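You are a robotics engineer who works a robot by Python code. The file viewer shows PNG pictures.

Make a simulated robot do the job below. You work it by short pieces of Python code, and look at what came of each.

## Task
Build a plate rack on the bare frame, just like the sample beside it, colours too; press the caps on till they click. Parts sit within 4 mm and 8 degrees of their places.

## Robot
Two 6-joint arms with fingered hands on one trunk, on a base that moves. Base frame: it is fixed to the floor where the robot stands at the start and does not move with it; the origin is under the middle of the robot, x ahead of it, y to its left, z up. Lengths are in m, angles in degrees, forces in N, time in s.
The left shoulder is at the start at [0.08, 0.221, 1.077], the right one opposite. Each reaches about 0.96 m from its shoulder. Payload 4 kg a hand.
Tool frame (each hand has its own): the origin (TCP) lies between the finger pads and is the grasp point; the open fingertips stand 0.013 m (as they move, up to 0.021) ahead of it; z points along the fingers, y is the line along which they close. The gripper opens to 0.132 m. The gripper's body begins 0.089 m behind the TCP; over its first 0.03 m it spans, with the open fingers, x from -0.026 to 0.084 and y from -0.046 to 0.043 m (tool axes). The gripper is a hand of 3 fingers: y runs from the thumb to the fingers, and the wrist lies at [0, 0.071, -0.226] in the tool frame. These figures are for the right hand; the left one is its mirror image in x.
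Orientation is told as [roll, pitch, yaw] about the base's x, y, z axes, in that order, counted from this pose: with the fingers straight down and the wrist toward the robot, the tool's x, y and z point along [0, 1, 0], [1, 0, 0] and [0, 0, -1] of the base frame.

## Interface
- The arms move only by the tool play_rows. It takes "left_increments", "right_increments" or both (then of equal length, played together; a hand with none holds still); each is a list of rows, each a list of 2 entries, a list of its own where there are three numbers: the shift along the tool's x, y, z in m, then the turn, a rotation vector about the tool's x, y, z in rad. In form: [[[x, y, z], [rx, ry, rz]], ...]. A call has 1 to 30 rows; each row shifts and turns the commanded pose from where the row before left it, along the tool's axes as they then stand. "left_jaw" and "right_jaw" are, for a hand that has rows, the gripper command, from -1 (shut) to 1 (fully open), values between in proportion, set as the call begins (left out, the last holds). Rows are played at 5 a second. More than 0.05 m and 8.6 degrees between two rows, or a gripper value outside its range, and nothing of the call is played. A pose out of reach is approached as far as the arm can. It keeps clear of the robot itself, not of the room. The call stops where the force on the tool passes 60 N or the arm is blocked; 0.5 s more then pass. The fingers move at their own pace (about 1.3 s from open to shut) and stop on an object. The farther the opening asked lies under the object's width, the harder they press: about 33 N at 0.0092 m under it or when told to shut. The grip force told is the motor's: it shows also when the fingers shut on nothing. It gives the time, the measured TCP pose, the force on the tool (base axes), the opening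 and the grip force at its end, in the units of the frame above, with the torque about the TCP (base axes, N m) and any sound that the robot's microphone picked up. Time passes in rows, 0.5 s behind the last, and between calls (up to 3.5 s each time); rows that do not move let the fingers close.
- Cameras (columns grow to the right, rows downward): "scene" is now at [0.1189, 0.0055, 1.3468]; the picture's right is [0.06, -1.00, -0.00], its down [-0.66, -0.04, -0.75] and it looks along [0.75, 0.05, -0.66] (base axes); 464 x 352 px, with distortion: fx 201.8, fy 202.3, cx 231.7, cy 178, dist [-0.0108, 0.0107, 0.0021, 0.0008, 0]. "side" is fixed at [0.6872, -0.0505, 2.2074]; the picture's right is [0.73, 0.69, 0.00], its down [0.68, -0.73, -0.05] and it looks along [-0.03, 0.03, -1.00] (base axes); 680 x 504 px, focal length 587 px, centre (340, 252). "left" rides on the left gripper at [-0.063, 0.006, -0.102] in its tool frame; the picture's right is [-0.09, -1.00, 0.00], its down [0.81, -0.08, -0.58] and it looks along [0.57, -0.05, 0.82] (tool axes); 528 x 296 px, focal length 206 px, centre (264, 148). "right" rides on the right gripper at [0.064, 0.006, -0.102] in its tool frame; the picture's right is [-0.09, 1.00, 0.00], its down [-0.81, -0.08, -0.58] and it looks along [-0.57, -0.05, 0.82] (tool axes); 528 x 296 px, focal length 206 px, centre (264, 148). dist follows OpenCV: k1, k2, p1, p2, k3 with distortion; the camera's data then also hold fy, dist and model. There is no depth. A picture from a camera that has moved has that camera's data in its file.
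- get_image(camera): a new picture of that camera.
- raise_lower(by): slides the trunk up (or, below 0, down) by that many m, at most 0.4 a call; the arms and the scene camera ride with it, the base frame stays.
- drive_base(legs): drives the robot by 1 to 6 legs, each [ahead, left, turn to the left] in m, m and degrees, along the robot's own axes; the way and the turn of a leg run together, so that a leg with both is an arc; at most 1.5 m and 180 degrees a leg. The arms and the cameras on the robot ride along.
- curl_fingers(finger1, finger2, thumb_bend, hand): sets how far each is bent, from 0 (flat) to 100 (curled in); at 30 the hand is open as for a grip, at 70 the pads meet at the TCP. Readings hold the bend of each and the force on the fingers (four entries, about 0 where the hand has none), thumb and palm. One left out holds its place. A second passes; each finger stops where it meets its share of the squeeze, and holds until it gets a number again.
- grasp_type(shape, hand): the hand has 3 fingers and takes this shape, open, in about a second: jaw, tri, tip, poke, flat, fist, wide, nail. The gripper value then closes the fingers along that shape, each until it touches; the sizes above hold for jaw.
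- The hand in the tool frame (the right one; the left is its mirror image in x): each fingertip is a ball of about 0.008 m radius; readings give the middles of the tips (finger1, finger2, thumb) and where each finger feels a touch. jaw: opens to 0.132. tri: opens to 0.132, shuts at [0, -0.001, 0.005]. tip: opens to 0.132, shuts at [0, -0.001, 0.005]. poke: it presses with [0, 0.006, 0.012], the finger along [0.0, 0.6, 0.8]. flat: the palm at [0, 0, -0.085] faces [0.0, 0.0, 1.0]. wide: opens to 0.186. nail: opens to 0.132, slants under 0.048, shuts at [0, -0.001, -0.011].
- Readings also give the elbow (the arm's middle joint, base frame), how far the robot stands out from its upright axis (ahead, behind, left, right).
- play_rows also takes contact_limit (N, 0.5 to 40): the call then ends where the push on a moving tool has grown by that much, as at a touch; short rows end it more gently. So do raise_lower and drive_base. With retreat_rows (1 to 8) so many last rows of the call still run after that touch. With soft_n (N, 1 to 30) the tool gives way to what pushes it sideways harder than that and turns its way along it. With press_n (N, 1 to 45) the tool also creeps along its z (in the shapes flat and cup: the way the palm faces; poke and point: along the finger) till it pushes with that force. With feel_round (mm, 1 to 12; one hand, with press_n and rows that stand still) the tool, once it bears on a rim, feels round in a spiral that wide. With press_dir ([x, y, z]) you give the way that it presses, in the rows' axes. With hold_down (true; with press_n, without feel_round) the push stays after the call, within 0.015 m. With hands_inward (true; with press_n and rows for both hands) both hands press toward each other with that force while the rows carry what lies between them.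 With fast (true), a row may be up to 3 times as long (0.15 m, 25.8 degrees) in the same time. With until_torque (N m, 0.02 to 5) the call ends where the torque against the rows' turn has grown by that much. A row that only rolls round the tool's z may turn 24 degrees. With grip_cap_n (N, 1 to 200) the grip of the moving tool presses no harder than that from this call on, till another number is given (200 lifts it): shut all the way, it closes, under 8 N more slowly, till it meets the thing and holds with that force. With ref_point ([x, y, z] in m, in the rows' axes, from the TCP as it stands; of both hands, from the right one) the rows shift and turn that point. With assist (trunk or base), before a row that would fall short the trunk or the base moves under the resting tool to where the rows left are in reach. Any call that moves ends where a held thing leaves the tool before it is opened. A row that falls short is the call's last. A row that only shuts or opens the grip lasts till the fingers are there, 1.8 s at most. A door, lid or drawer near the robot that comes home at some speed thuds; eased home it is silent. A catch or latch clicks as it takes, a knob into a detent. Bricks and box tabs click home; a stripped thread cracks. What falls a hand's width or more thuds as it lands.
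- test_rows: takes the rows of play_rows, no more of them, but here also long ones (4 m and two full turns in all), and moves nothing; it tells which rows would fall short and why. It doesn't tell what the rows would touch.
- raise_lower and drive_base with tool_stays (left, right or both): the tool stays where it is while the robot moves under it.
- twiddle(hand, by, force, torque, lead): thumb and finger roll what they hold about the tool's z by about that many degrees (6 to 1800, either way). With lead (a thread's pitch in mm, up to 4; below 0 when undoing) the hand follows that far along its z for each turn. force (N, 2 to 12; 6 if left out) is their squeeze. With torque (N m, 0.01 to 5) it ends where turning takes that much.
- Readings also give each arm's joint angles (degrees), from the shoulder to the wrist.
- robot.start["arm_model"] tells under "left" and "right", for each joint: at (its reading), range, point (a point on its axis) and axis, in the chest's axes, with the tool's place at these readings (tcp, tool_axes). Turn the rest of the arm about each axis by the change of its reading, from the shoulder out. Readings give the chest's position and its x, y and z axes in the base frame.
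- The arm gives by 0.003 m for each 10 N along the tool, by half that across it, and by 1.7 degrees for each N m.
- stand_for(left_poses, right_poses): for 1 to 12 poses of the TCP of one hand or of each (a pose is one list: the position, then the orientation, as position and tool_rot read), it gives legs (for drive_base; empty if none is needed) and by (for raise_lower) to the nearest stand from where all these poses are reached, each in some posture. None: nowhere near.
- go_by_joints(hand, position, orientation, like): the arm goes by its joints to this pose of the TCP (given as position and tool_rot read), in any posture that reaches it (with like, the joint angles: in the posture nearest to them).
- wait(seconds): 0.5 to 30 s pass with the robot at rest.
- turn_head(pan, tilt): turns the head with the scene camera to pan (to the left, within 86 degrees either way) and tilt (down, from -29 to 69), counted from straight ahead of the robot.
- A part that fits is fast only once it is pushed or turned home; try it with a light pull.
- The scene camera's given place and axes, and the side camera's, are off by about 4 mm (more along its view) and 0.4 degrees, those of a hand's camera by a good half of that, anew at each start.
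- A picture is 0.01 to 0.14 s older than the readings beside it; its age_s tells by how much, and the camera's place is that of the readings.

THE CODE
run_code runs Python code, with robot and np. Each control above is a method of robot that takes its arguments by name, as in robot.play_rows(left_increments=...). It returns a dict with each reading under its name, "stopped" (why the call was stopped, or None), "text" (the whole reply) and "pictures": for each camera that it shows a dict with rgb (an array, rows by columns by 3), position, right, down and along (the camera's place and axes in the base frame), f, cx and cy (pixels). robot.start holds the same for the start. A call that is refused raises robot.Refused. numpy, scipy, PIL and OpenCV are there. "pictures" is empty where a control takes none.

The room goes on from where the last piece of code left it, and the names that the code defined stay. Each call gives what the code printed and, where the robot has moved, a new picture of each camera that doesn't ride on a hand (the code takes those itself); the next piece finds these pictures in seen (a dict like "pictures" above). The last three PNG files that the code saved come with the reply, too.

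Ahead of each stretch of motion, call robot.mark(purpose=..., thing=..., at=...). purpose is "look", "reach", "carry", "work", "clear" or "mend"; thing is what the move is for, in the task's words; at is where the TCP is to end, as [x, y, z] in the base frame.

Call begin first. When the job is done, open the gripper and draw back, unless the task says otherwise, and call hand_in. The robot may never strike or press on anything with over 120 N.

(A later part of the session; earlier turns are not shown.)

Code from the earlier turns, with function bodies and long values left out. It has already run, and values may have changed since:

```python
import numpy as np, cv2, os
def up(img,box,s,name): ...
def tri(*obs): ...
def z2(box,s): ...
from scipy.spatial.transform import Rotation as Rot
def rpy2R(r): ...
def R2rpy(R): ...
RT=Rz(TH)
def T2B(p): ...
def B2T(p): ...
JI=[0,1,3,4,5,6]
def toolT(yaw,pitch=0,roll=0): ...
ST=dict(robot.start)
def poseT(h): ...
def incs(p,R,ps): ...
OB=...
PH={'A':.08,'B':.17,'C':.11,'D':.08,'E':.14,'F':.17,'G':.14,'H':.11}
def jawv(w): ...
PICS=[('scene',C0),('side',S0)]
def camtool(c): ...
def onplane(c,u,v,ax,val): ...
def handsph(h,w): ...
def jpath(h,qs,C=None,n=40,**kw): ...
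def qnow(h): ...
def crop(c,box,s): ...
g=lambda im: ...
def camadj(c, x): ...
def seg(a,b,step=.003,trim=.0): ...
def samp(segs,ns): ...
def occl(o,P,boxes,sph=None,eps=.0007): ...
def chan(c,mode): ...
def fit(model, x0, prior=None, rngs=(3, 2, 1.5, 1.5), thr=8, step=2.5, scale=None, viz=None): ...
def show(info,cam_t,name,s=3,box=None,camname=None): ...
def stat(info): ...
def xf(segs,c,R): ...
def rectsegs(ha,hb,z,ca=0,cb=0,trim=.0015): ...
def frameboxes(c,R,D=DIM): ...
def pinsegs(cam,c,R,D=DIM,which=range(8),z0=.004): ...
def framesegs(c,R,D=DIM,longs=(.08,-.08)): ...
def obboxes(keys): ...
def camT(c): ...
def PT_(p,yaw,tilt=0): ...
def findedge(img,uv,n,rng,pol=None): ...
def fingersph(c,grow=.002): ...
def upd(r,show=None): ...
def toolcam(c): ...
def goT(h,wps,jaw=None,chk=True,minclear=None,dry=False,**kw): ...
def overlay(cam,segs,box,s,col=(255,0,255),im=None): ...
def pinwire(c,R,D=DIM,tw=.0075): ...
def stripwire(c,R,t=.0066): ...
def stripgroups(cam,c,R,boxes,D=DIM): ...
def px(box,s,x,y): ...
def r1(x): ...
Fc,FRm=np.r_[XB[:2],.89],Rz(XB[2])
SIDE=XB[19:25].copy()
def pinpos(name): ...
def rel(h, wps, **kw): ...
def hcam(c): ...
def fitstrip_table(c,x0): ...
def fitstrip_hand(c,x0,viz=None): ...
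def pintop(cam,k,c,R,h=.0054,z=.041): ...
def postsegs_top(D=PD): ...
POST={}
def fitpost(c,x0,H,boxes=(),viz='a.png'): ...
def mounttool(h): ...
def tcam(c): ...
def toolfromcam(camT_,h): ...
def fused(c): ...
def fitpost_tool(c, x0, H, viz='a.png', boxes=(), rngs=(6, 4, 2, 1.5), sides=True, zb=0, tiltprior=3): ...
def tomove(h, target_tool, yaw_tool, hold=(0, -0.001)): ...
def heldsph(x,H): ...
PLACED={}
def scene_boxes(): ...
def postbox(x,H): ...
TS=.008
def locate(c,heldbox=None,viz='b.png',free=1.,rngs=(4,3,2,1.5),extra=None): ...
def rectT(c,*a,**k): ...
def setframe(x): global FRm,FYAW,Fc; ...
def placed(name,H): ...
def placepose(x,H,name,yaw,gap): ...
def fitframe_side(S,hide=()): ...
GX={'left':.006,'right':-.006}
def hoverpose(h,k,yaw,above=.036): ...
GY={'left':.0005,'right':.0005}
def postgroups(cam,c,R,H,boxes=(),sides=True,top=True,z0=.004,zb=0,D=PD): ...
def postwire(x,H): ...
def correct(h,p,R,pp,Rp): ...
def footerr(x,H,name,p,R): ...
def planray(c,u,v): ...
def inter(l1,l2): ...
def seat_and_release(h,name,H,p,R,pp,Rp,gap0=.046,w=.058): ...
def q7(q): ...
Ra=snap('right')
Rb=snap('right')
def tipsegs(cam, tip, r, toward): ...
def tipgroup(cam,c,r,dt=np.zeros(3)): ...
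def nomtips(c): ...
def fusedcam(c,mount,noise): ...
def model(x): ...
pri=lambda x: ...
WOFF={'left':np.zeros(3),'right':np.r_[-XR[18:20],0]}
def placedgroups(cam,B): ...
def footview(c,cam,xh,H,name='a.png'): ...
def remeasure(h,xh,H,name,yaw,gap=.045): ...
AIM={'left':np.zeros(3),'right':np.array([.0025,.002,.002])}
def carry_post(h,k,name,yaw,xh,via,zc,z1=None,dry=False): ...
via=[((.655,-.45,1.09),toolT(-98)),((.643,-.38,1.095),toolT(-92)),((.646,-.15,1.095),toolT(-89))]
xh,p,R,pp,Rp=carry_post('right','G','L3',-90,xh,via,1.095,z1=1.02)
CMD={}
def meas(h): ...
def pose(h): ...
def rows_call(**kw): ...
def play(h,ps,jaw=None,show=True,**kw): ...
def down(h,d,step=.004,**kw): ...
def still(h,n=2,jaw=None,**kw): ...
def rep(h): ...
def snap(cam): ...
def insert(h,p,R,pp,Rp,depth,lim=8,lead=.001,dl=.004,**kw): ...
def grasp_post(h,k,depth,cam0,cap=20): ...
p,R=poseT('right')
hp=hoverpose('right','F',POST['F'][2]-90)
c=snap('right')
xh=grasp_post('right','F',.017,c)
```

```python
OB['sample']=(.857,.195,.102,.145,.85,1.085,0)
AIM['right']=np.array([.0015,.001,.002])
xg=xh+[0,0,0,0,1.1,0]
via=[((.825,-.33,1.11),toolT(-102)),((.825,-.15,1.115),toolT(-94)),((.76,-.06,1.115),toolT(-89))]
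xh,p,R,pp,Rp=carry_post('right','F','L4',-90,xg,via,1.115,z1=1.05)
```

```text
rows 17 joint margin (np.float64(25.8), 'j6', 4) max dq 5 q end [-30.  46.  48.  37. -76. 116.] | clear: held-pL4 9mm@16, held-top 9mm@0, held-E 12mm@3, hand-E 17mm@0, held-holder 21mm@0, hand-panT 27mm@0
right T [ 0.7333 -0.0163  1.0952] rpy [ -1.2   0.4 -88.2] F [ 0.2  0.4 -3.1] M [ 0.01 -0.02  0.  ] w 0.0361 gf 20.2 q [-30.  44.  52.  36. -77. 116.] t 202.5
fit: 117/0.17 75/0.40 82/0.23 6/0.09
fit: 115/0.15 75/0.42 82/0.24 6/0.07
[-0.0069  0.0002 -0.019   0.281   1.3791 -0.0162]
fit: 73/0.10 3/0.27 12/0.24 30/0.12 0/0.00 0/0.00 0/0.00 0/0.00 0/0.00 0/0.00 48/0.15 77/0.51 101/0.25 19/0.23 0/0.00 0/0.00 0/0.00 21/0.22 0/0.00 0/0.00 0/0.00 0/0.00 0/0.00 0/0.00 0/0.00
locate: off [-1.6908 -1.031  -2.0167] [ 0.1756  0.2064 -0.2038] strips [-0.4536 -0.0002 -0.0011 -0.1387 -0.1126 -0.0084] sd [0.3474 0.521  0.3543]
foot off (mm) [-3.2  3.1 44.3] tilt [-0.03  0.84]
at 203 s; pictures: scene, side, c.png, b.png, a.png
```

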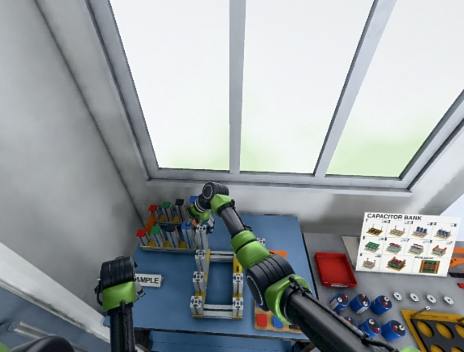

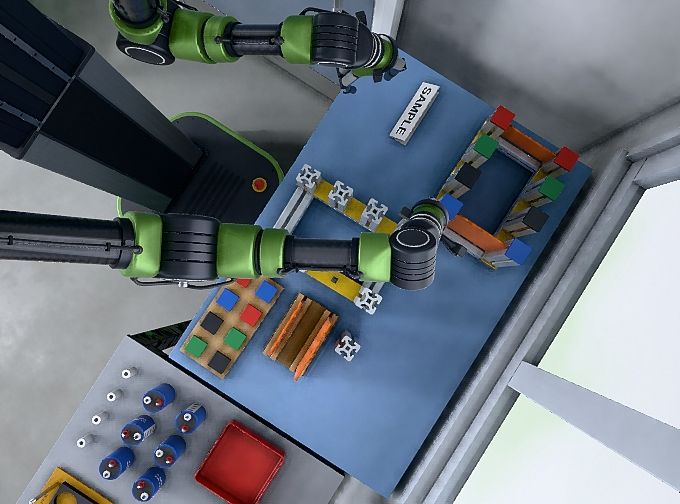

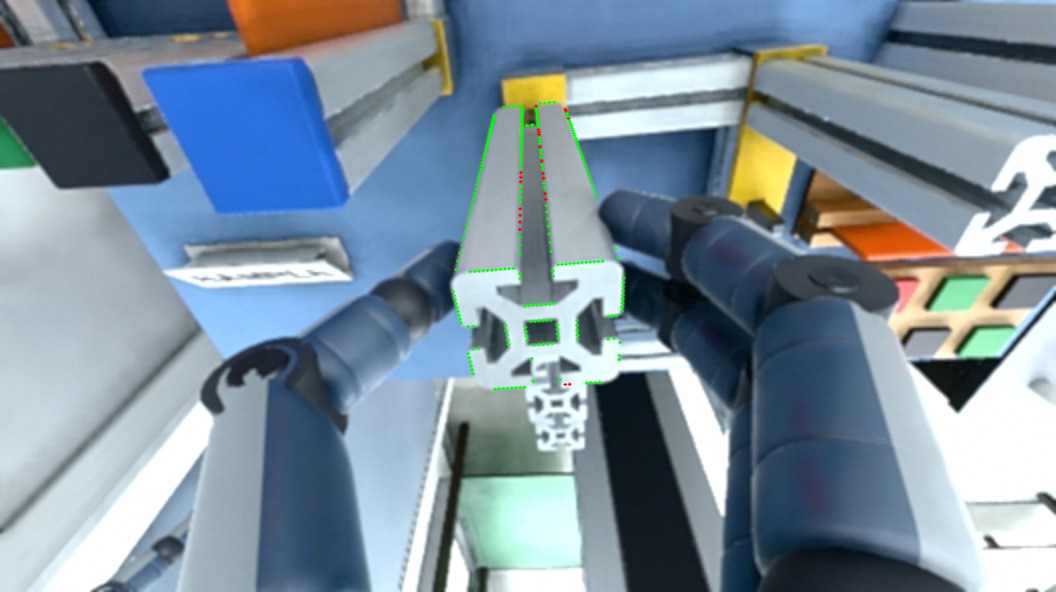

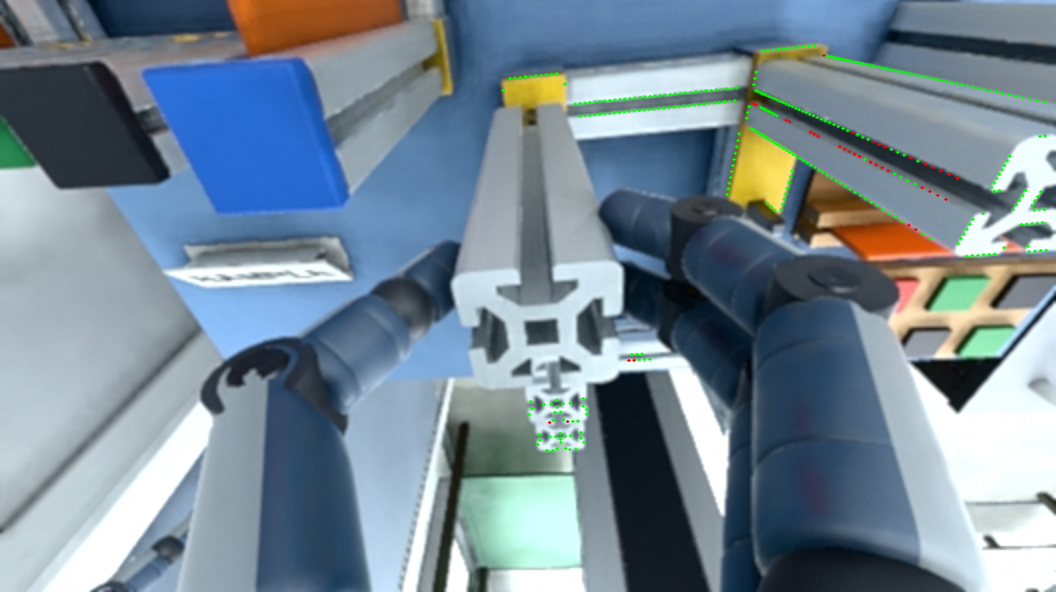

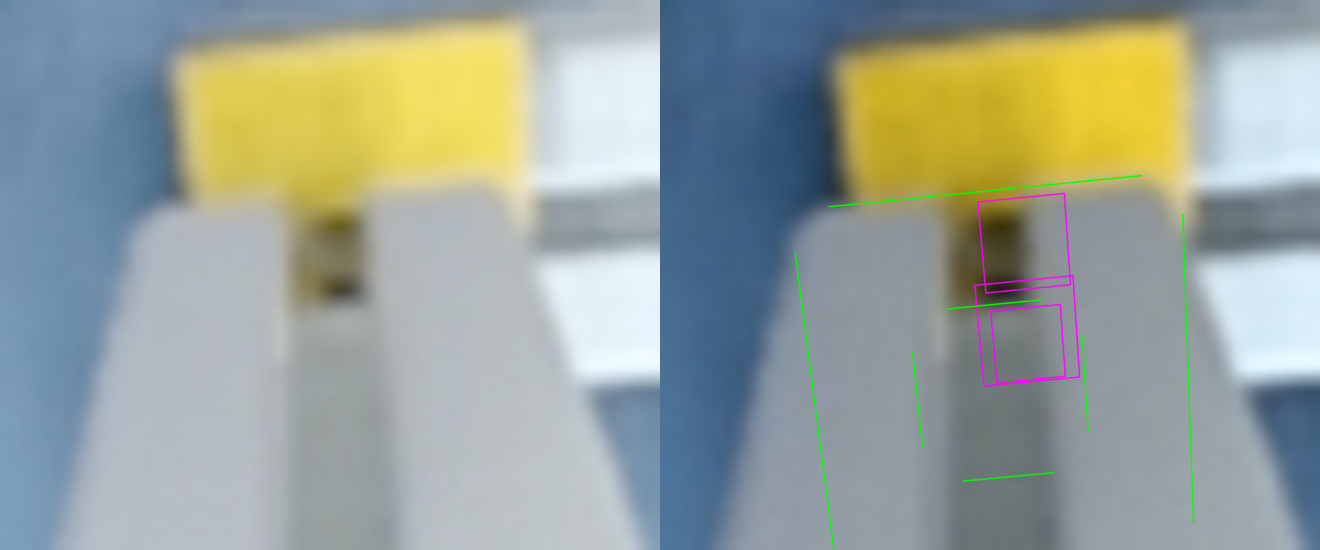

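```python
seat_and_release('right','L4',.17,p,R,pp,Rp,gap0=.045,w=.056)
robot.mark(purpose='reach',thing='second 140 mm post',at=T2B((*POST['E'][:2],.968)).tolist())
p,R=poseT('right');hp=hoverpose('right','E',POST['E'][2]-90)
r=goT('right',[((p[0],p[1],1.112),R),((*hp[0][:2],1.118),hp[1]),hp],w=.056,blend=1.5)
c=snap('right')
xh=grasp_post('right','E',.022,c)
```

```text
STOPPED: stopped in row 15 (right hand): the force on the tool changed by as much as was asked; the commanded pose now lies on the row's line, as far along as the tool got
right T [ 0.7387 -0.0169  1.0505] rpy [ -1.3  -0.7 -88.4] F [-1.2  0.3  1.7] M [ 0.04  0.04 -0.03] w 0.0368 gf 20.1 q [-30.  47.  39.  37. -70. 111.] t 206.3
gap to seat (mm) -0.9
right T [ 0.7392 -0.0179  1.051 ] rpy [ -1.3  -0.7 -88.3] F [ 0.6 -0.  -0.3] M [-0.01  0.01 -0.03] w 0.0559 gf 0.1 q [-30.  46.  40.  37. -70. 111.] t 207.8
None
rows 13 joint margin (np.float64(18.5), 'j6', 8) max dq 8 q end [ -5.  31.  63.  39. -87.  99.] | clear: hand-PL4 7mm@0, hand-sample 16mm@0, hand-PR4 25mm@12, hand-E 27mm@12, hand-panT 37mm@12, hand-PL3 55mm@0
right T [ 0.7631 -0.2869  1.0262] rpy [ -0.1   0.1 -94.1] F [0.5 0.  1. ] M [-0.   -0.02 -0.01] w 0.056 gf 0.1 q [ -5.  30.  64.  40. -87.  99.] t 211.5
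fit: 100/0.11 36/0.36 45/0.19 6/0.02
seen [ 0.7567 -0.2844  0.9924 -4.3251]
shift [-0.0004  0.0029] turn [-0.1006 -0.0801 -0.1749]
right T [ 0.7594 -0.283   0.967 ] rpy [ -0.1   0.1 -94.1] F [ 0.4 -0.2 -0.3] M [-0.    0.03  0.02] w 0.056 gf 0.1 q [ -5.  31.  52.  40. -79.  93.] t 212.8
fit: 139/0.12 65/0.39 75/0.17 6/0.13
in tool [-0.0039  0.0015 -0.0224 -0.1967  0.268   0.1774]
right T [ 0.7621 -0.2834  0.9669] rpy [ -0.2   0.  -94.3] F [ 1.2 -0.6  0.1] M [-0.07 -0.05  0.02] w 0.0369 gf 20.0 q [ -5.  32.  51.  40. -78.  92.] t 214.9
[[0.0118, 0.021, 0.0059], [-0.011, 0.021, 0.0052], [-0.0002, -0.019, 0.003]] [9.5, 10.1, 0.0, 0.0, 19.3, 0.0]
fit: 138/0.10 68/0.38 72/0.19 6/0.06
gripped [-0.0064  0.0007 -0.0234  0.3917  0.1999  0.2376]
at 215 s; pictures: scene, side, a.png
```

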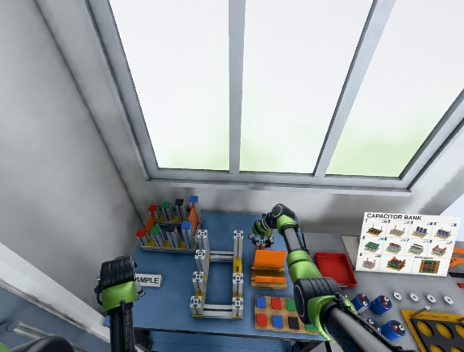

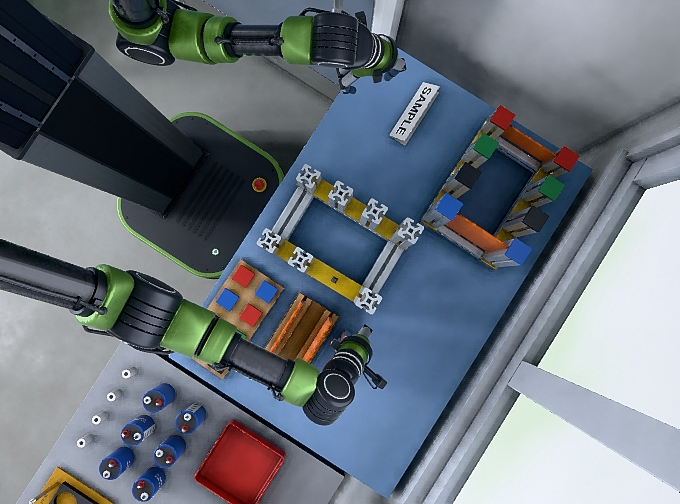

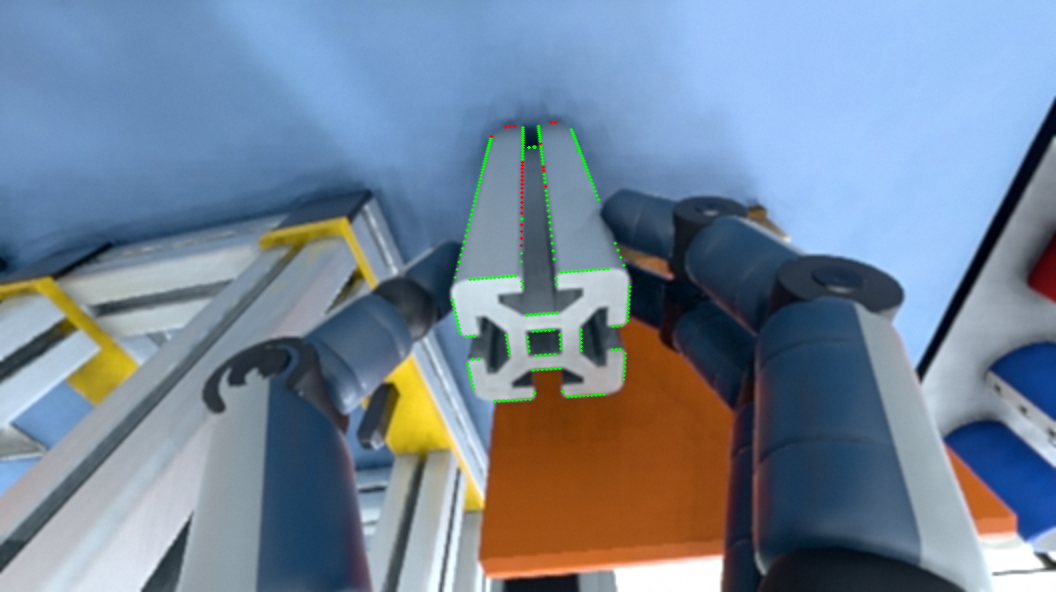

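```python
xg=xh+[0,0,0,0,.8,0]
via=[((.665,-.272,1.165),toolT(-92))]
xh,p,R,pp,Rp=carry_post('right','E','R3',-90,xg,via,1.15,z1=1.17)
```

```text
rows 16 joint margin (np.float64(6.8), 'j6', 9) max dq 7 q end [-19.  20.  86.  38. -93. 113.] | clear: held-top 9mm@0, held-pR3 9mm@15, hand-PR4 22mm@0, held-holder 24mm@0, held-panT 25mm@10, hand-panT 33mm@0
right T [ 0.6617 -0.1804  1.0617] rpy [ -1.   -0.6 -88.3] F [ 0.8 -0.1 -2.5] M [ 0.01 -0.06  0.01] w 0.0362 gf 20.2 q [-18.  19.  87.  38. -93. 113.] t 219.4
fit: 116/0.13 70/0.65 79/0.21 6/0.35
fit: 116/0.14 68/0.59 79/0.22 6/0.39
[-0.0067  0.0005 -0.023   0.6708  1.0336  0.1903]
fit: 17/0.19 0/0.00 60/0.20 12/0.11 19/0.54 0/0.00 0/0.00 0/0.00 0/0.00 0/0.00 0/0.00 0/0.00 41/0.15 3/0.45 0/0.00 6/0.42 8/0.18 49/0.22 32/0.25 80/0.15 71/0.41 84/0.27 0/0.00 61/0.19 66/0.12 3/0.27
locate: off [-0.8574 -1.2823 -2.3096] [0.0941 0.1191 0.0959] strips [ 0.0001 -0.2135  0.012  -0.0001  0.2282  0.0237] sd [0.1002 0.1229 0.2819]
foot off (mm) [ 0.8 -0.4 44.7] tilt [-0.04  0.15]
at 219 s; pictures: scene, side, c.png, b.png, a.png
```

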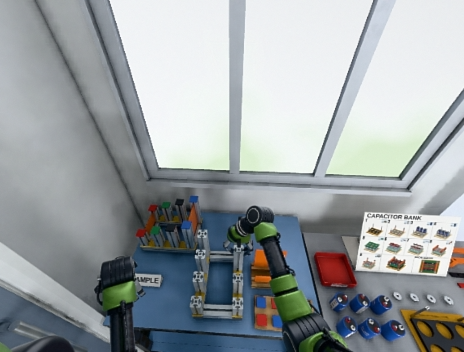

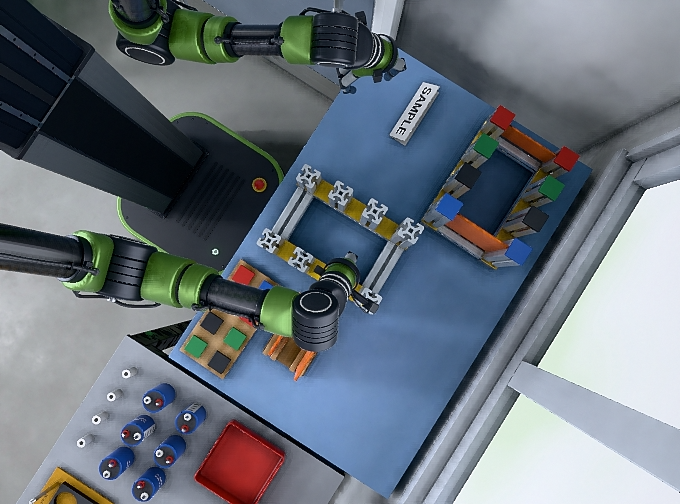

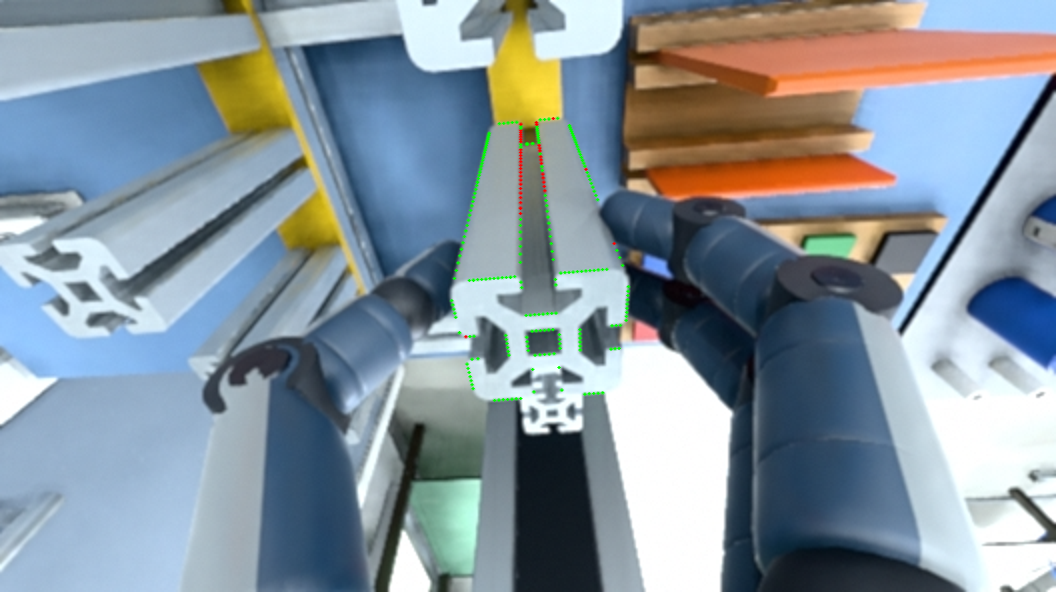

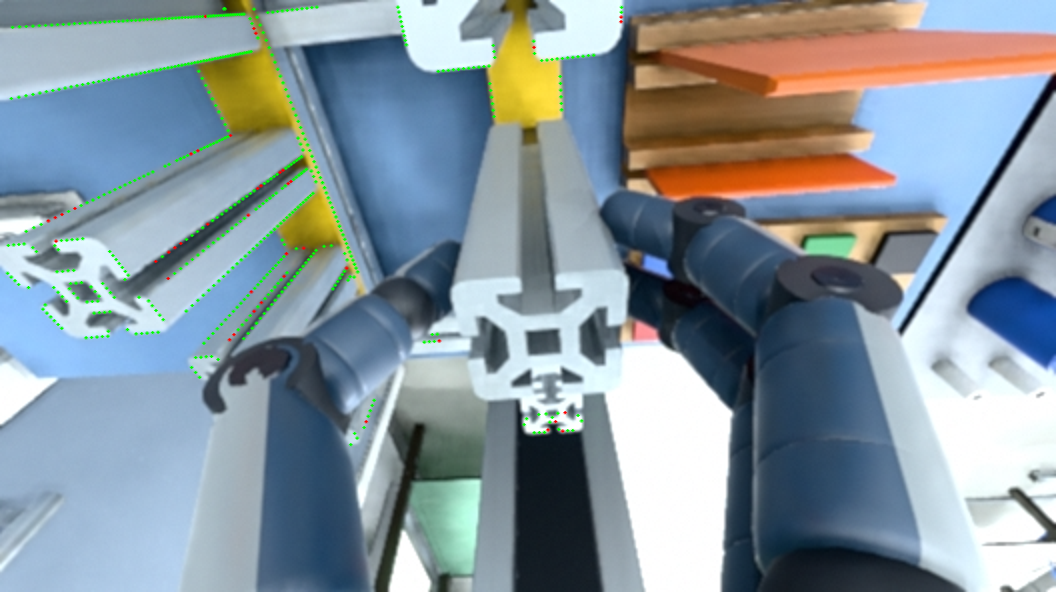

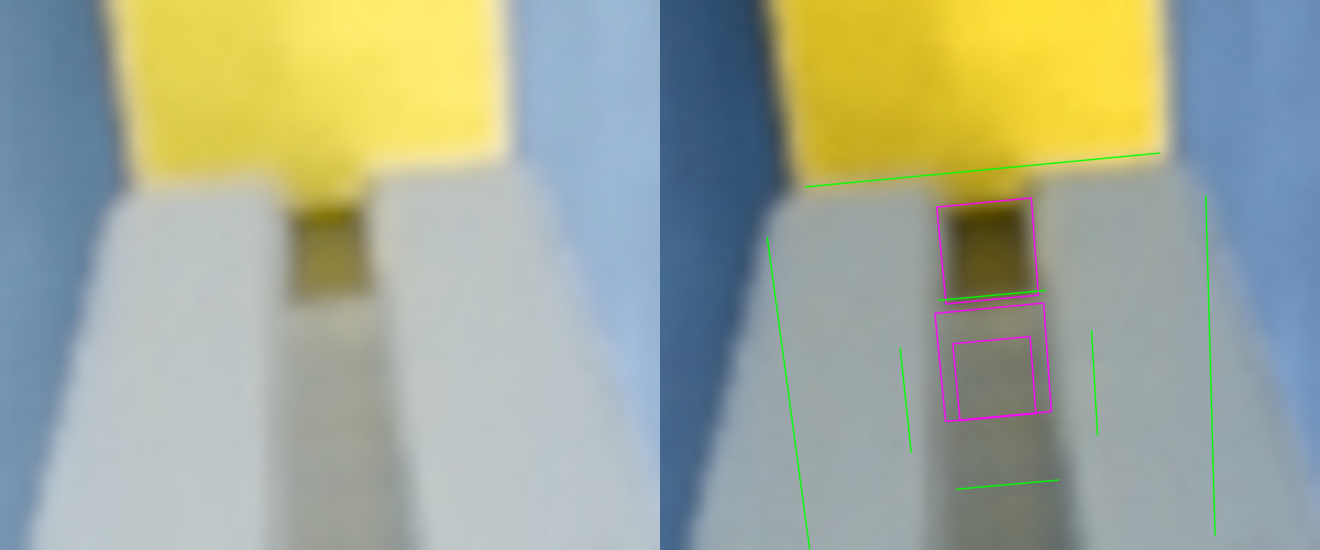

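```python
camR3=locate(PICS[-1][1],postbox(xh,.14),free=3,extra=placedgroups,viz=None)[2]
seat_and_release('right','R3',.14,p,R,pp,Rp,gap0=.045,w=.054)
p,R=poseT('right')
r=goT('right',[((p[0],p[1],1.085),R),((.60,-.33,1.085),toolT(-97)),((.52,-.55,1.03),toolT(-105))],w=.056,blend=1.5)
Rc=snap('right');S9=snap('side');C9=snap('scene');print(fitframe_side(S9))
up(Rc['rgb'],(0,0,528,296),2,'a.png');up(S9['rgb'],(160,140,480,420),4,'b.png')
```

```text
fit: 17/0.19 0/0.00 60/0.20 12/0.11 19/0.54 0/0.00 0/0.00 0/0.00 0/0.00 0/0.00 0/0.00 0/0.00 41/0.15 3/0.45 0/0.00 6/0.41 8/0.18 49/0.22 32/0.25 80/0.15 71/0.41 84/0.27 0/0.00 61/0.19 66/0.12 3/0.27
locate: off [-0.8574 -1.2823 -2.3097] [0.0941 0.1191 0.0959] strips [ 0.0001 -0.2135  0.012  -0.0001  0.2282  0.0237] sd [0.1002 0.1229 0.2819]
STOPPED: stopped in row 14 (right hand): the force on the tool changed by as much as was asked; the commanded pose now lies on the row's line, as far along as the tool got
right T [ 0.6611 -0.1783  1.0186] rpy [ -1.   -0.7 -88.3] F [ 0.5 -0.2  0.3] M [-0.02  0.   -0.01] w 0.0362 gf 19.6 q [-19.  18.  81.  38. -87. 109.] t 222.8
gap to seat (mm) 1.2
right T [ 0.6593 -0.1786  1.0173] rpy [ -1.   -0.6 -88.3] F [-0.3  0.2 -0.5] M [-0.01  0.02  0.  ] w 0.0533 gf 0.1 q [-19.  18.  80.  38. -87. 109.] t 224.1
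None
rows 14 joint margin (np.float64(0.4), 'j6', 13) max dq 6 q end [  34.   -0.  106.   42. -115.   86.] | clear: hand-PR3 6mm@0, hand-panT 35mm@0, hand-PR4 36mm@0, hand-PR2 51mm@0, hand-table2 67mm@13, hand-PL3 80mm@0
NOT PLAYED: end out of reach
Traceback (most recent call last):
  File "code88", line 5, in <module>
    r=goT('right',[((p[0],p[1],1.085),R),((.60,-.33,1.085),toolT(-97)),((.52,-.55,1.03),toolT(-105))],w=.056,blend=1.5)
  File "code34", line 13, in goT
    print('NOT PLAYED: end out of reach');raise RuntimeError('reach')
                                          ^^^^^^^^^^^^^^^^^^^^^^^^^^^
RuntimeError: reach
at 224 s; pictures: scene, side
```

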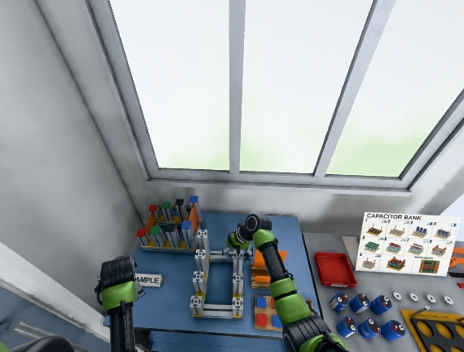

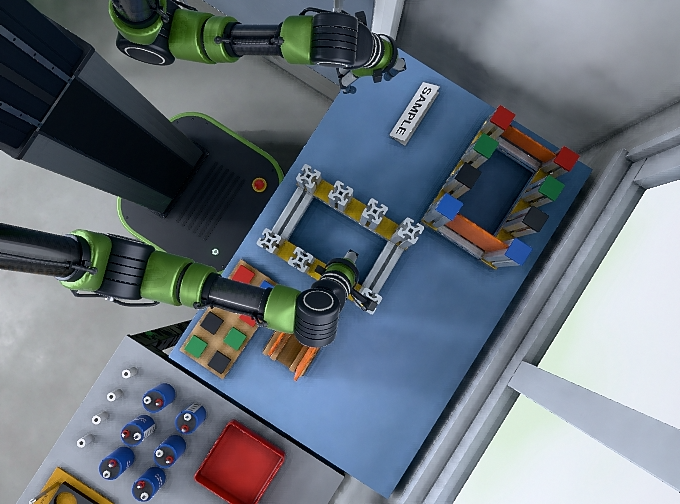

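```python
p,R=poseT('right')
r=goT('right',[((p[0],p[1],1.08),R),((.60,-.33,1.075),toolT(-103)),((.525,-.545,1.01),toolT(-120))],w=.056,blend=1.5)
Rc=snap('right');S9=snap('side');C9=snap('scene');print(fitframe_side(S9))
up(Rc['rgb'],(0,0,528,296),2,'a.png');up(S9['rgb'],(160,140,480,420),4,'b.png')
```

```text
rows 14 joint margin (np.float64(12.6), 'j6', 13) max dq 6 q end [  34.   -3.  106.   41. -102.   96.] | clear: hand-PR3 6mm@0, hand-panT 35mm@0, hand-PR4 36mm@0, hand-table2 47mm@13, hand-PR2 51mm@0, hand-PL3 80mm@0
right T [ 0.5282 -0.5449  1.0094] rpy [   0.1    0.  -119.6] F [-0.5  0.1 -0.4] M [ 0.01  0.02 -0.02] w 0.0535 gf 0.1 q [  34.   -3.  106.   41. -102.   95.] t 228.2
fit: 76/0.09 32/0.12 30/0.05
[ 0.6109 -0.1024  1.796 ]
at 228 s; pictures: scene, side, a.png, b.png
```

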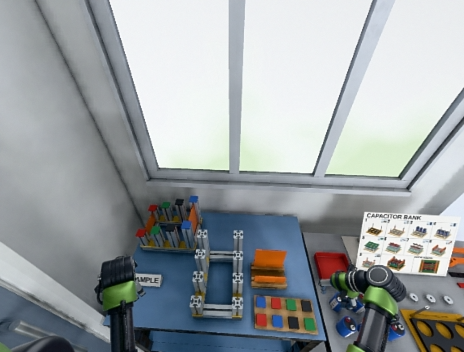

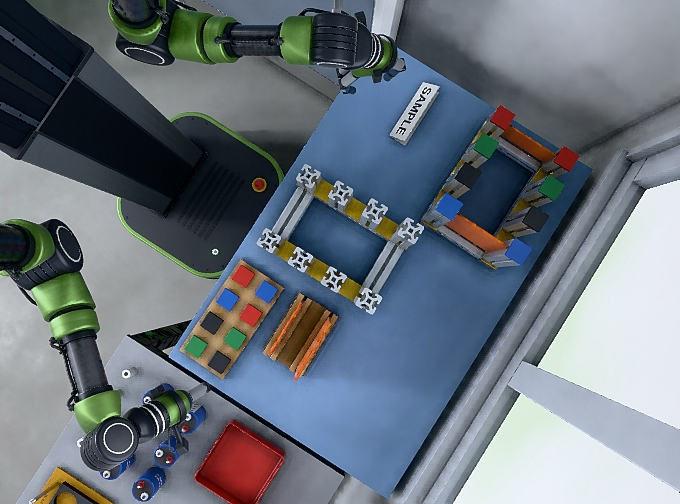

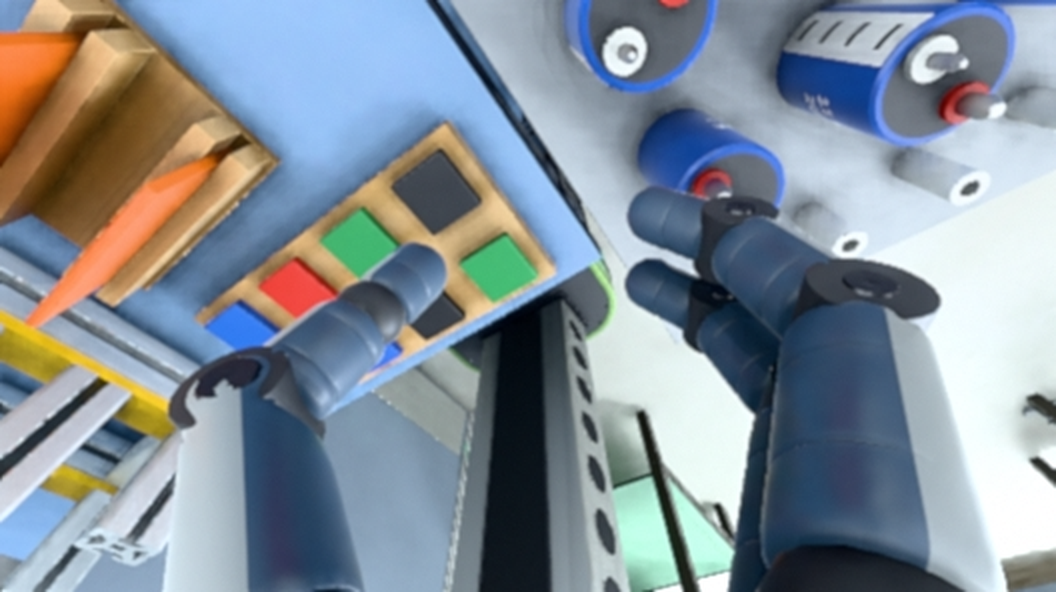

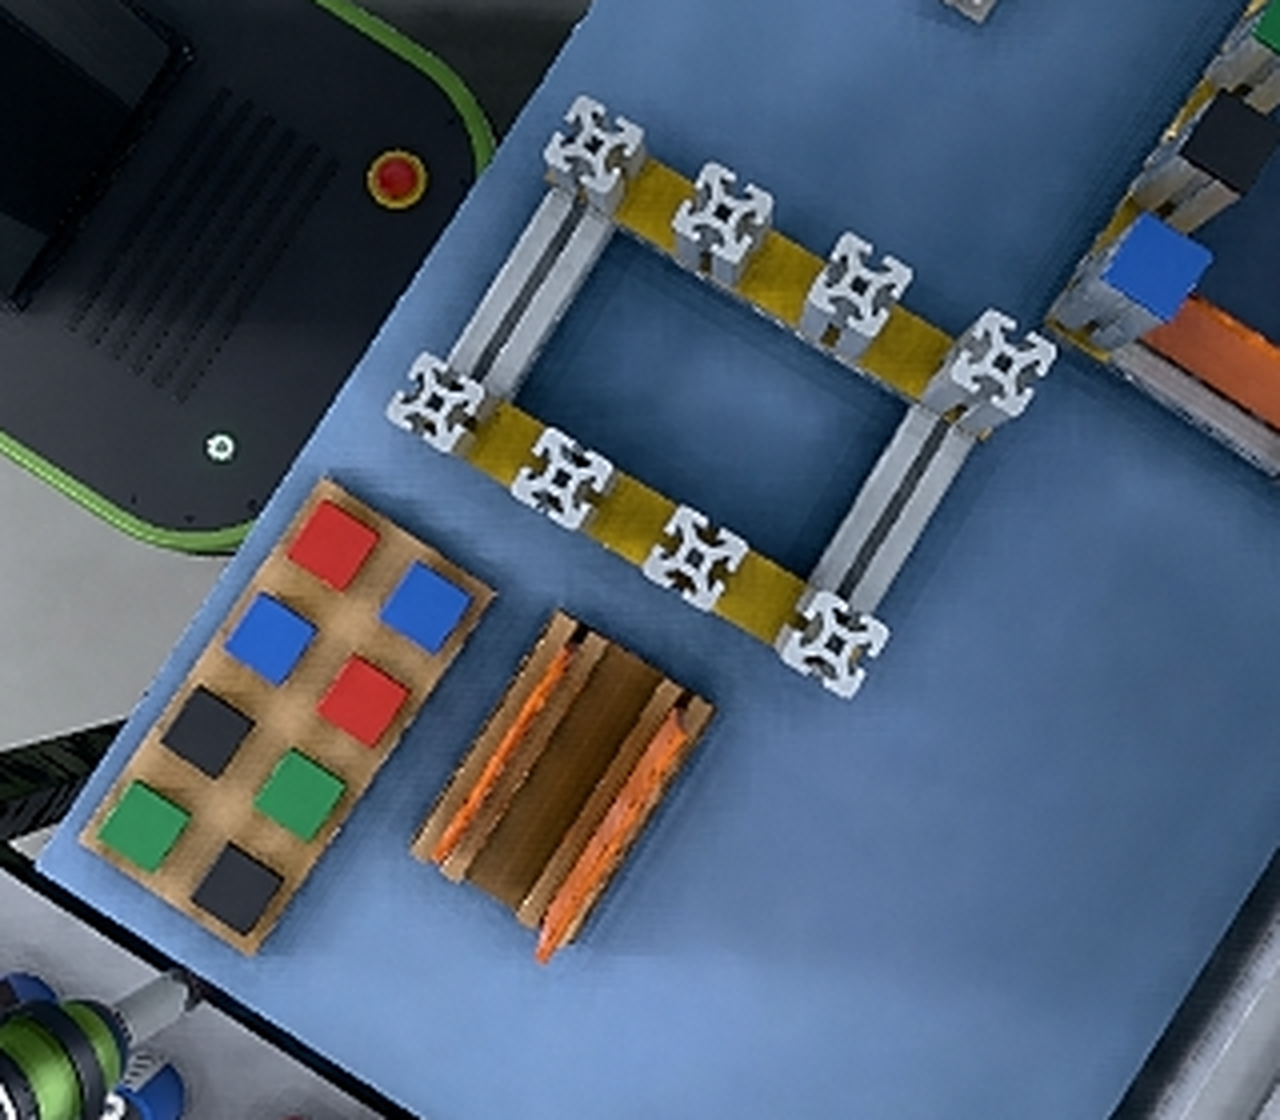

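```python
_chan=chan
def chan(c,mode):
    if mode=='r':
        if '_r' not in c:
            f=c['rgb'].astype(np.float32);c['_r']=(f[...,0]-f[...,1]*.7-f[...,2]*.3)[...,None]
        return c['_r']
    return _chan(c,mode)
def boxsil(cam,c,R,h,trim=.002,zmin=None,inner=False):
    o=R.T@(cam['position']-c);S=[];I=[];S2=[]
    for ax in range(3):
        a,b=[i for i in range(3) if i!=ax]
        for sa_ in(1,-1):
            for sb_ in(1,-1):
                va,vb=o[a]*sa_>h[a],o[b]*sb_>h[b]
                if not(va or vb):continue
                p0=np.zeros(3);p0[a]=sa_*h[a];p0[b]=sb_*h[b];p1=p0.copy();p0[ax]=-h[ax]+min(trim,h[ax]*.3);p1[ax]=h[ax]-min(trim,h[ax]*.3)
                if zmin is not None:
                    if ax==2:p0[2]=zmin
                    elif p0[2]<zmin:continue
                if va and vb:S2.append((p0,p1));continue
                v=np.zeros(3);v[a]=-sa_;v[b]=-sb_;S.append((p0,p1));I.append(R@v)
    return (xf(S,c,R),I,xf(S2,c,R))
def panelgroups(cam,top,R,W,Tk,Hh,boxes=(),vis=None,inner=True):
    # top: middle of the upper edge; own x across the thickness, y along the width, z up
    c=top-R@[0,0,Hh/2];S,I,S2=boxsil(cam,c,R,(Tk/2,W/2,Hh/2),zmin=None if vis is None else Hh/2-vis)
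    G=[dict(cam=cam,segs=S,inside=I,mode='r',boxes=list(boxes),thr=10)]
    if inner and S2:G.append(dict(cam=cam,segs=S2,inside=None,mode='c',boxes=list(boxes),w=.4,thr=5))
    return G
rp=[c for n,c in PICS if n=='right'];print([(i,c['t']) for i,c in enumerate(rp)])
cS9=camadj(camT(S9),SIDE)
cams=[camR3,hcam(Ra),hcam(Rb),hcam(Rc),cS9]
postB=[(pinpos(n)+[0,0,TS+H/2],FRm,(.023,.023,H/2+.003)) for n,H in PLACED.items()]
def model(x):
    G=[]
    for i,c0 in enumerate(cams):
        cam=camadj(c0,x[16+6*i:22+6*i])
        RTl=Rot.from_euler('zyx',x[3:6],degrees=True).as_matrix();RSh=Rot.from_euler('zyx',x[9:12],degrees=True).as_matrix()
        bt=[(x[:3]-RTl@[0,0,.08],RTl,(.006,.073,.083))];bs=[(x[6:9]-RSh@[0,0,.035],RSh,(.006,.073,.038))]
        G+=panelgroups(cam,x[:3],RTl,x[12],x[13],.16,bs,vis=.11)+panelgroups(cam,x[6:9],RSh,x[12],x[13],.07,bt,vis=.03)
    return G
x0=np.r_[.694,-.327,1.018,0,0,0,.622,-.327,.928,0,0,0,.14,.006,0,0,np.zeros(30)]
sgc=np.r_[[4e-4]*3,[.001]*3,np.tile([.0012]*3+[.003]*3,3),[5e-4]*3,[.0005]*3]
XP,sd,info=fit(model,x0,lambda x:np.r_[x[14:16],x[16:]/sgc,x[5]/.3,x[11]/.3],rngs=(8,5,3,2,1.5),step=4);stat(info);print(XP[:14]);print(sd[:14])
show(info,cams[0],'a.png',4,(290,0,528,120));show(info,cams[2],'b.png',3,(0,40,280,280))
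```

```text
[(0, 155.9), (1, 158.0), (2, 159.4), (3, 160.9), (4, 166.4), (5, 167.4), (6, 177.0), (7, 178.5), (8, 180.5), (9, 185.8), (10, 185.8), (11, 194.9), (12, 196.4), (13, 198.0), (14, 202.5), (15, 202.5), (16, 211.5), (17, 212.8), (18, 214.9), (19, 219.4), (20, 219.4), (21, 228.2)]
fit: 12/0.06 40/0.15 26/0.23 23/1.00 22/0.25 22/0.97 5/0.18 16/0.17 66/0.22 52/0.44 14/0.05 9/0.43 0/0.00 0/0.00 32/0.28 16/1.33 16/0.54 17/0.44 18/0.28 18/0.82
[ 0.6965 -0.3408  1.0316  1.0458  2.1325  0.0563  0.6207 -0.3204  0.9234  1.2366 -0.857  -0.0971  0.1504  0.0047]
[0.0004 0.0009 0.0011 0.1141 0.1405 0.2686 0.0005 0.001  0.0009 0.1406 0.8478 0.251  0.0015 0.0001]
at 228 s; pictures: a.png, b.png
```

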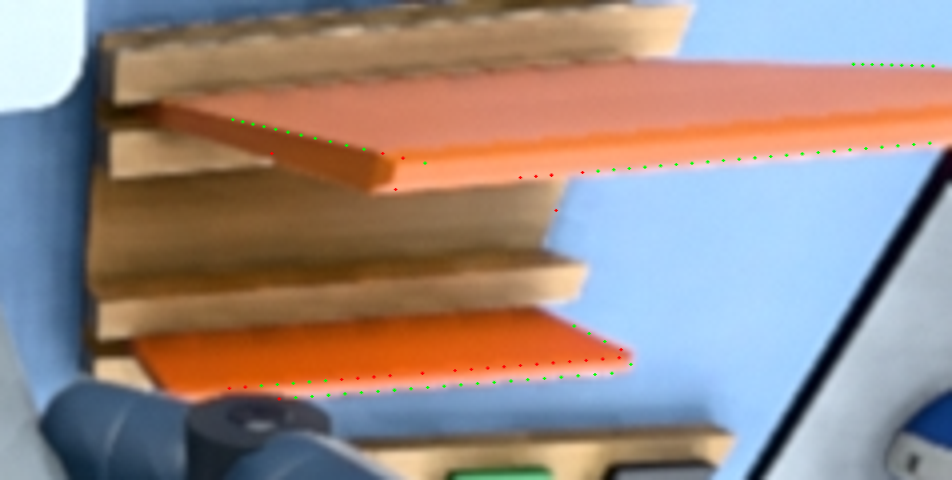

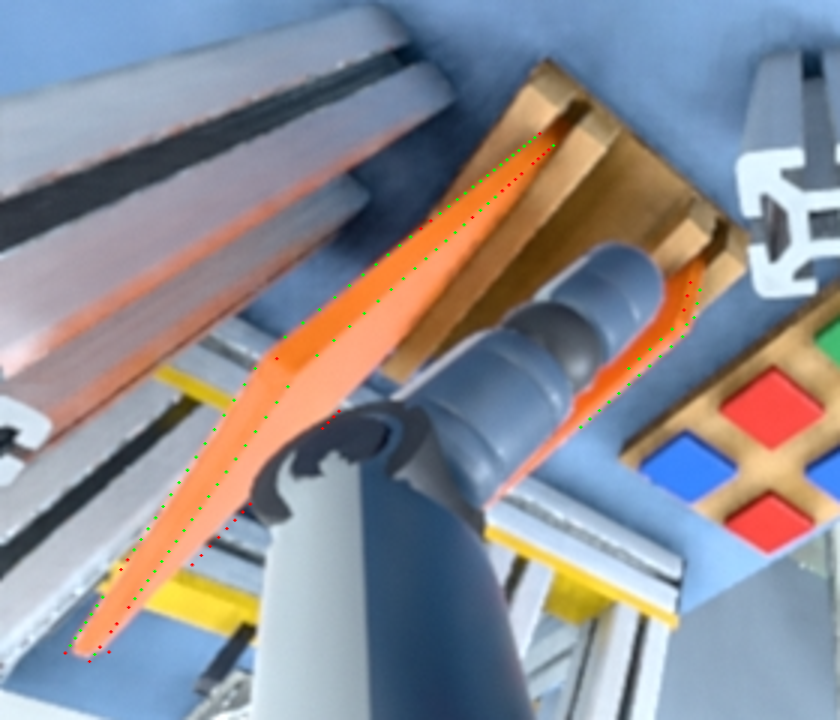

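```python
zA=z2((290,0),4);zB=z2((0,40),3);z2x=z2((0,0),2);zS=z2((160,140),4)
cE,cF=hcam(rp[18]),hcam(rp[13]);cRb=cams[2]
print('tall TL far',tri((camR3,*zA(395,155)),(cRb,*zB(70,648)),(cE,*z2x(481,562)),(cF,*z2x(361,487))))
print('tall TL near',tri((camR3,*zA(375,190)),(cRb,*zB(90,657)),(cE,*z2x(487,577)),(cF,*z2x(364,501))))
print('tall TR far',tri((cRb,*zB(262,355)),(cE,*z2x(1016,515)),(cF,*z2x(722,402))))
print('tall TR near',tri((cRb,*zB(287,375)),(cE,*z2x(1014,532)),(cF,*z2x(725,416))))
print('short TR',tri((camR3,*zA(630,360)),(cams[3],*z2x(143,188)),(cS9,*zS(440,860))))
print('short TL',tri((cams[3],*z2x(30,322)),(cS9,*zS(566,650)),(cRb,*zB(497,497))))
up(rp[16]['rgb'],(0,0,528,296),2,'a.png');up(rp[14]['rgb'],(90,0,250,60),8,'b.png')
```

```text
tall TL far (array([ 0.6991, -0.2592,  1.015 ]), [0.0003, 0.0007, 0.0005, 0.0014])
tall TL near (array([ 0.6938, -0.2583,  1.0162]), [0.0012, 0.0003, 0.0015, 0.0003])
tall TR far (array([ 0.7017, -0.3945,  1.0148]), [0.0006, 0.0003, 0.0006])
tall TR near (array([ 0.6967, -0.3946,  1.0163]), [0.0008, 0.0006, 0.0009])
short TR (array([ 0.6246, -0.3935,  0.926 ]), [0.0007, 0.0008, 0.0009])
short TL (array([ 0.6195, -0.2628,  0.9238]), [0.003, 0.0011, 0.0036])
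at 228 s; pictures: a.png, b.png
```

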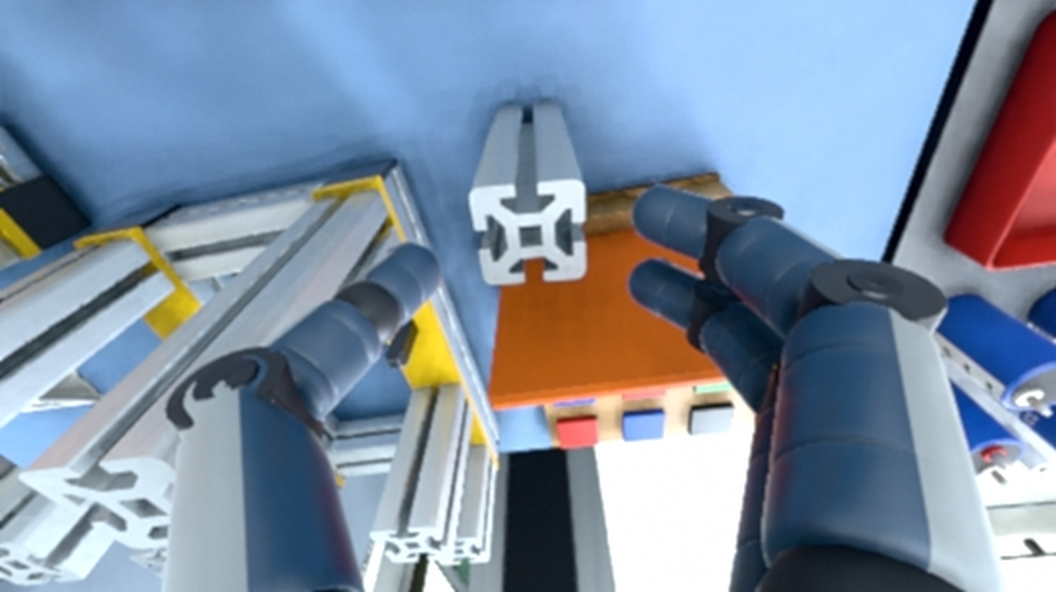

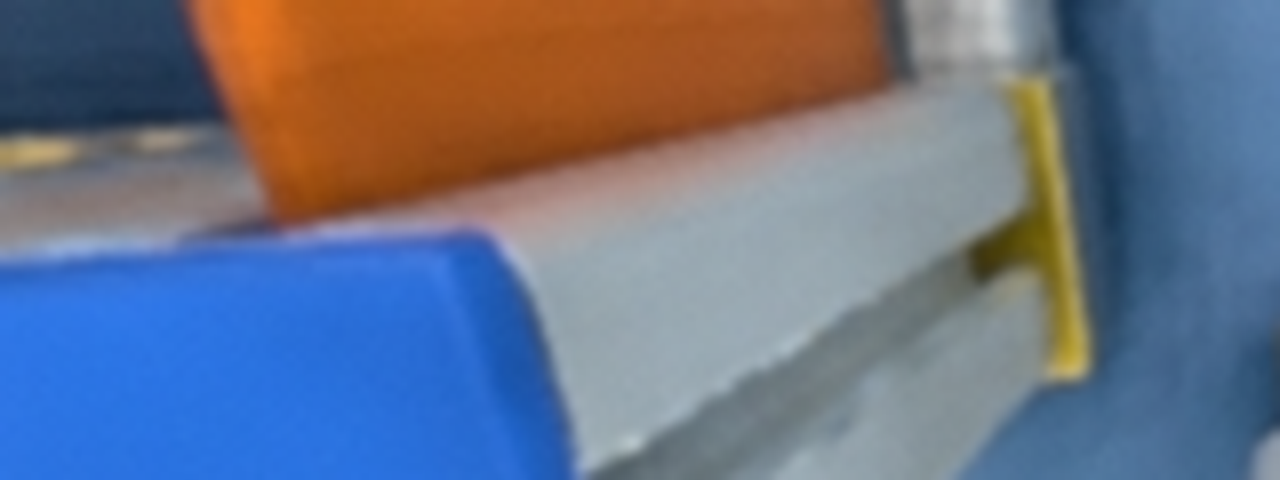

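```python
cams=[camR3,hcam(Ra),hcam(Rb),hcam(Rc),cS9,cE,cF]
def model(x):
    G=[]
    for i,c0 in enumerate(cams):
        cam=camadj(c0,x[16+6*i:22+6*i])
        RTl=Rot.from_euler('zyx',x[3:6],degrees=True).as_matrix();RSh=Rot.from_euler('zyx',x[9:12],degrees=True).as_matrix()
        bt=[(x[:3]-RTl@[0,0,.08],RTl,(.006,.073,.083))];bs=[(x[6:9]-RSh@[0,0,.035],RSh,(.006,.073,.038))]
        ex=[(np.r_[POST[k][:2],.85+PH[k]/2],np.eye(3),(.027,.027,PH[k]/2+.004)) for k in({5:'E',6:'F'}.get(i,''))]
        G+=panelgroups(cam,x[:3],RTl,x[12],x[13],.16,ex,vis=.12)
        if i<5:G+=panelgroups(cam,x[6:9],RSh,x[12],x[13],.07,bt if i!=0 else [],vis=.03)
    return G
x0=np.r_[.6978,-.3267,1.0155,1.1,0,0,.622,-.327,.9255,1.1,0,0,.136,.0055,0,0,np.zeros(42)]
sgc=np.r_[[4e-4]*3,[.001]*3,np.tile([.0012]*3+[.003]*3,3),[5e-4]*3,[.0005]*3,np.tile([.0012]*3+[.003]*3,2)]
XP,sd,info=fit(model,x0,lambda x:np.r_[x[14:16],x[16:]/sgc,x[5]/.1,x[11]/.1,(x[12]-.136)/.002],rngs=(3,2,1.5),step=4);stat(info);print(XP[:14]);print(sd[:14])
OB['panT']=(XP[0],XP[1],.004,.069,.85,XP[2],XP[3]);OB['panS']=(XP[6],XP[7],.004,.069,.85,XP[8],XP[9])
p,R=poseT('left')
wp=[((.56,.05,1.13),toolT(-150)),((.66,-.24,1.13),toolT(-175)),((XP[0],XP[1],1.10),toolT(181.1)),((XP[0],XP[1],XP[2]+.035),toolT(181.1))]
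ps=goT('left',wp,w=.04,dry=True,blend=2)
```

```text
fit: 57/0.19 48/0.17 26/0.14 16/1.62 29/0.16 22/0.48 6/0.12 15/0.35 77/0.18 52/0.23 15/0.10 8/0.97 0/0.00 10/0.62 34/0.19 20/0.63 19/0.12 17/0.46 17/0.12 16/0.81 11/0.16 29/0.21 49/0.24 0/0.00
[ 0.6975 -0.3292  1.0161  0.9998  2.4415 -0.0789  0.6214 -0.3256  0.9236  1.0685  0.8877 -0.0088  0.1409  0.0057]
[0.0004 0.0006 0.0007 0.0818 0.099  0.0863 0.0004 0.0007 0.0008 0.1328 0.7285 0.0974 0.0007 0.0001]
rows 18 joint margin (np.float64(14.4), 'j7', 0) max dq 9 q end [ -40.   31.   66.  -27.  -67. -135.] | clear: hand-panT 30mm@17, hand-PR4 62mm@12, hand-PR3 79mm@11, hand-PL3 79mm@7, hand-PL4 94mm@8, hand-PL2 109mm@5
at 228 s; pictures: none, as the robot has not moved
```

```python
robot.mark(purpose='reach',thing='tall orange panel',at=T2B((XP[0],XP[1],.991)).tolist())
r=play('left',ps,jaw=jawv(.028))
La=snap('left');up(La['rgb'],(0,0,528,296),2,'b.png')
ca=hcam(La)
def model(x): return panelgroups(ca,x[:3],Rot.from_euler('zyx',[x[3],x[4],0],degrees=True).as_matrix(),x[5],x[6],.16,vis=.12)
xp_,sd,info=fit(model,np.r_[XP[:5],.139,.0057],lambda x:np.r_[(x[2]-1.0158)/.001,(x[4]-2.4)/.5,(x[5]-.138)/.002],rngs=(6,4,2,1.5),step=2);stat(info);print(xp_,sd)
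show(info,ca,'a.png',3,(170,0,370,296))
```

```text
left T [ 0.697  -0.3278  1.0516] rpy [  -0.1    0.  -178.8] F [ 0.  -0.5 -0.1] M [-0.01  0.    0.01] w 0.0284 gf 0.1 q [ -40.   30.   68.  -27.  -68. -135.] t 233.0
Traceback (most recent call last):
  File "code93", line 7, in <module>
    xp_,sd,info=fit(model,np.r_[XP[:5],.139,.0057],lambda x:np.r_[(x[2]-1.0158)/.001,(x[4]-2.4)/.5,(x[5]-.138)/.002],rngs=(6,4,2,1.5),step=2);stat(info);print(xp_,sd)
                ~~~^^^^^^^^^^^^^^^^^^^^^^^^^^^^^^^^^^^^^^^^^^^^^^^^^^^^^^^^^^^^^^^^^^^^^^^^^^^^^^^^^^^^^^^^^^^^^^^^^^^^^^^^^^^^^^^^^^^^^^^^^^
  File "code21", line 84, in fit
    s=least_squares(res,x,x_scale=scale if scale is not None else 'jac',max_nfev=25);x=s.x
  File "code21", line 81, in res
    Pw,_=samp(gr['segs'],ns);o.append((((proj(gr['cam'],Pw)-q_)*n).sum(1)*w)[ok])
                                         ~~~~~~~~~~~~~~~~~~^~~
ValueError: operands could not be broadcast together with shapes (89,2) (120,2)
at 233 s; pictures: scene, side, b.png
```

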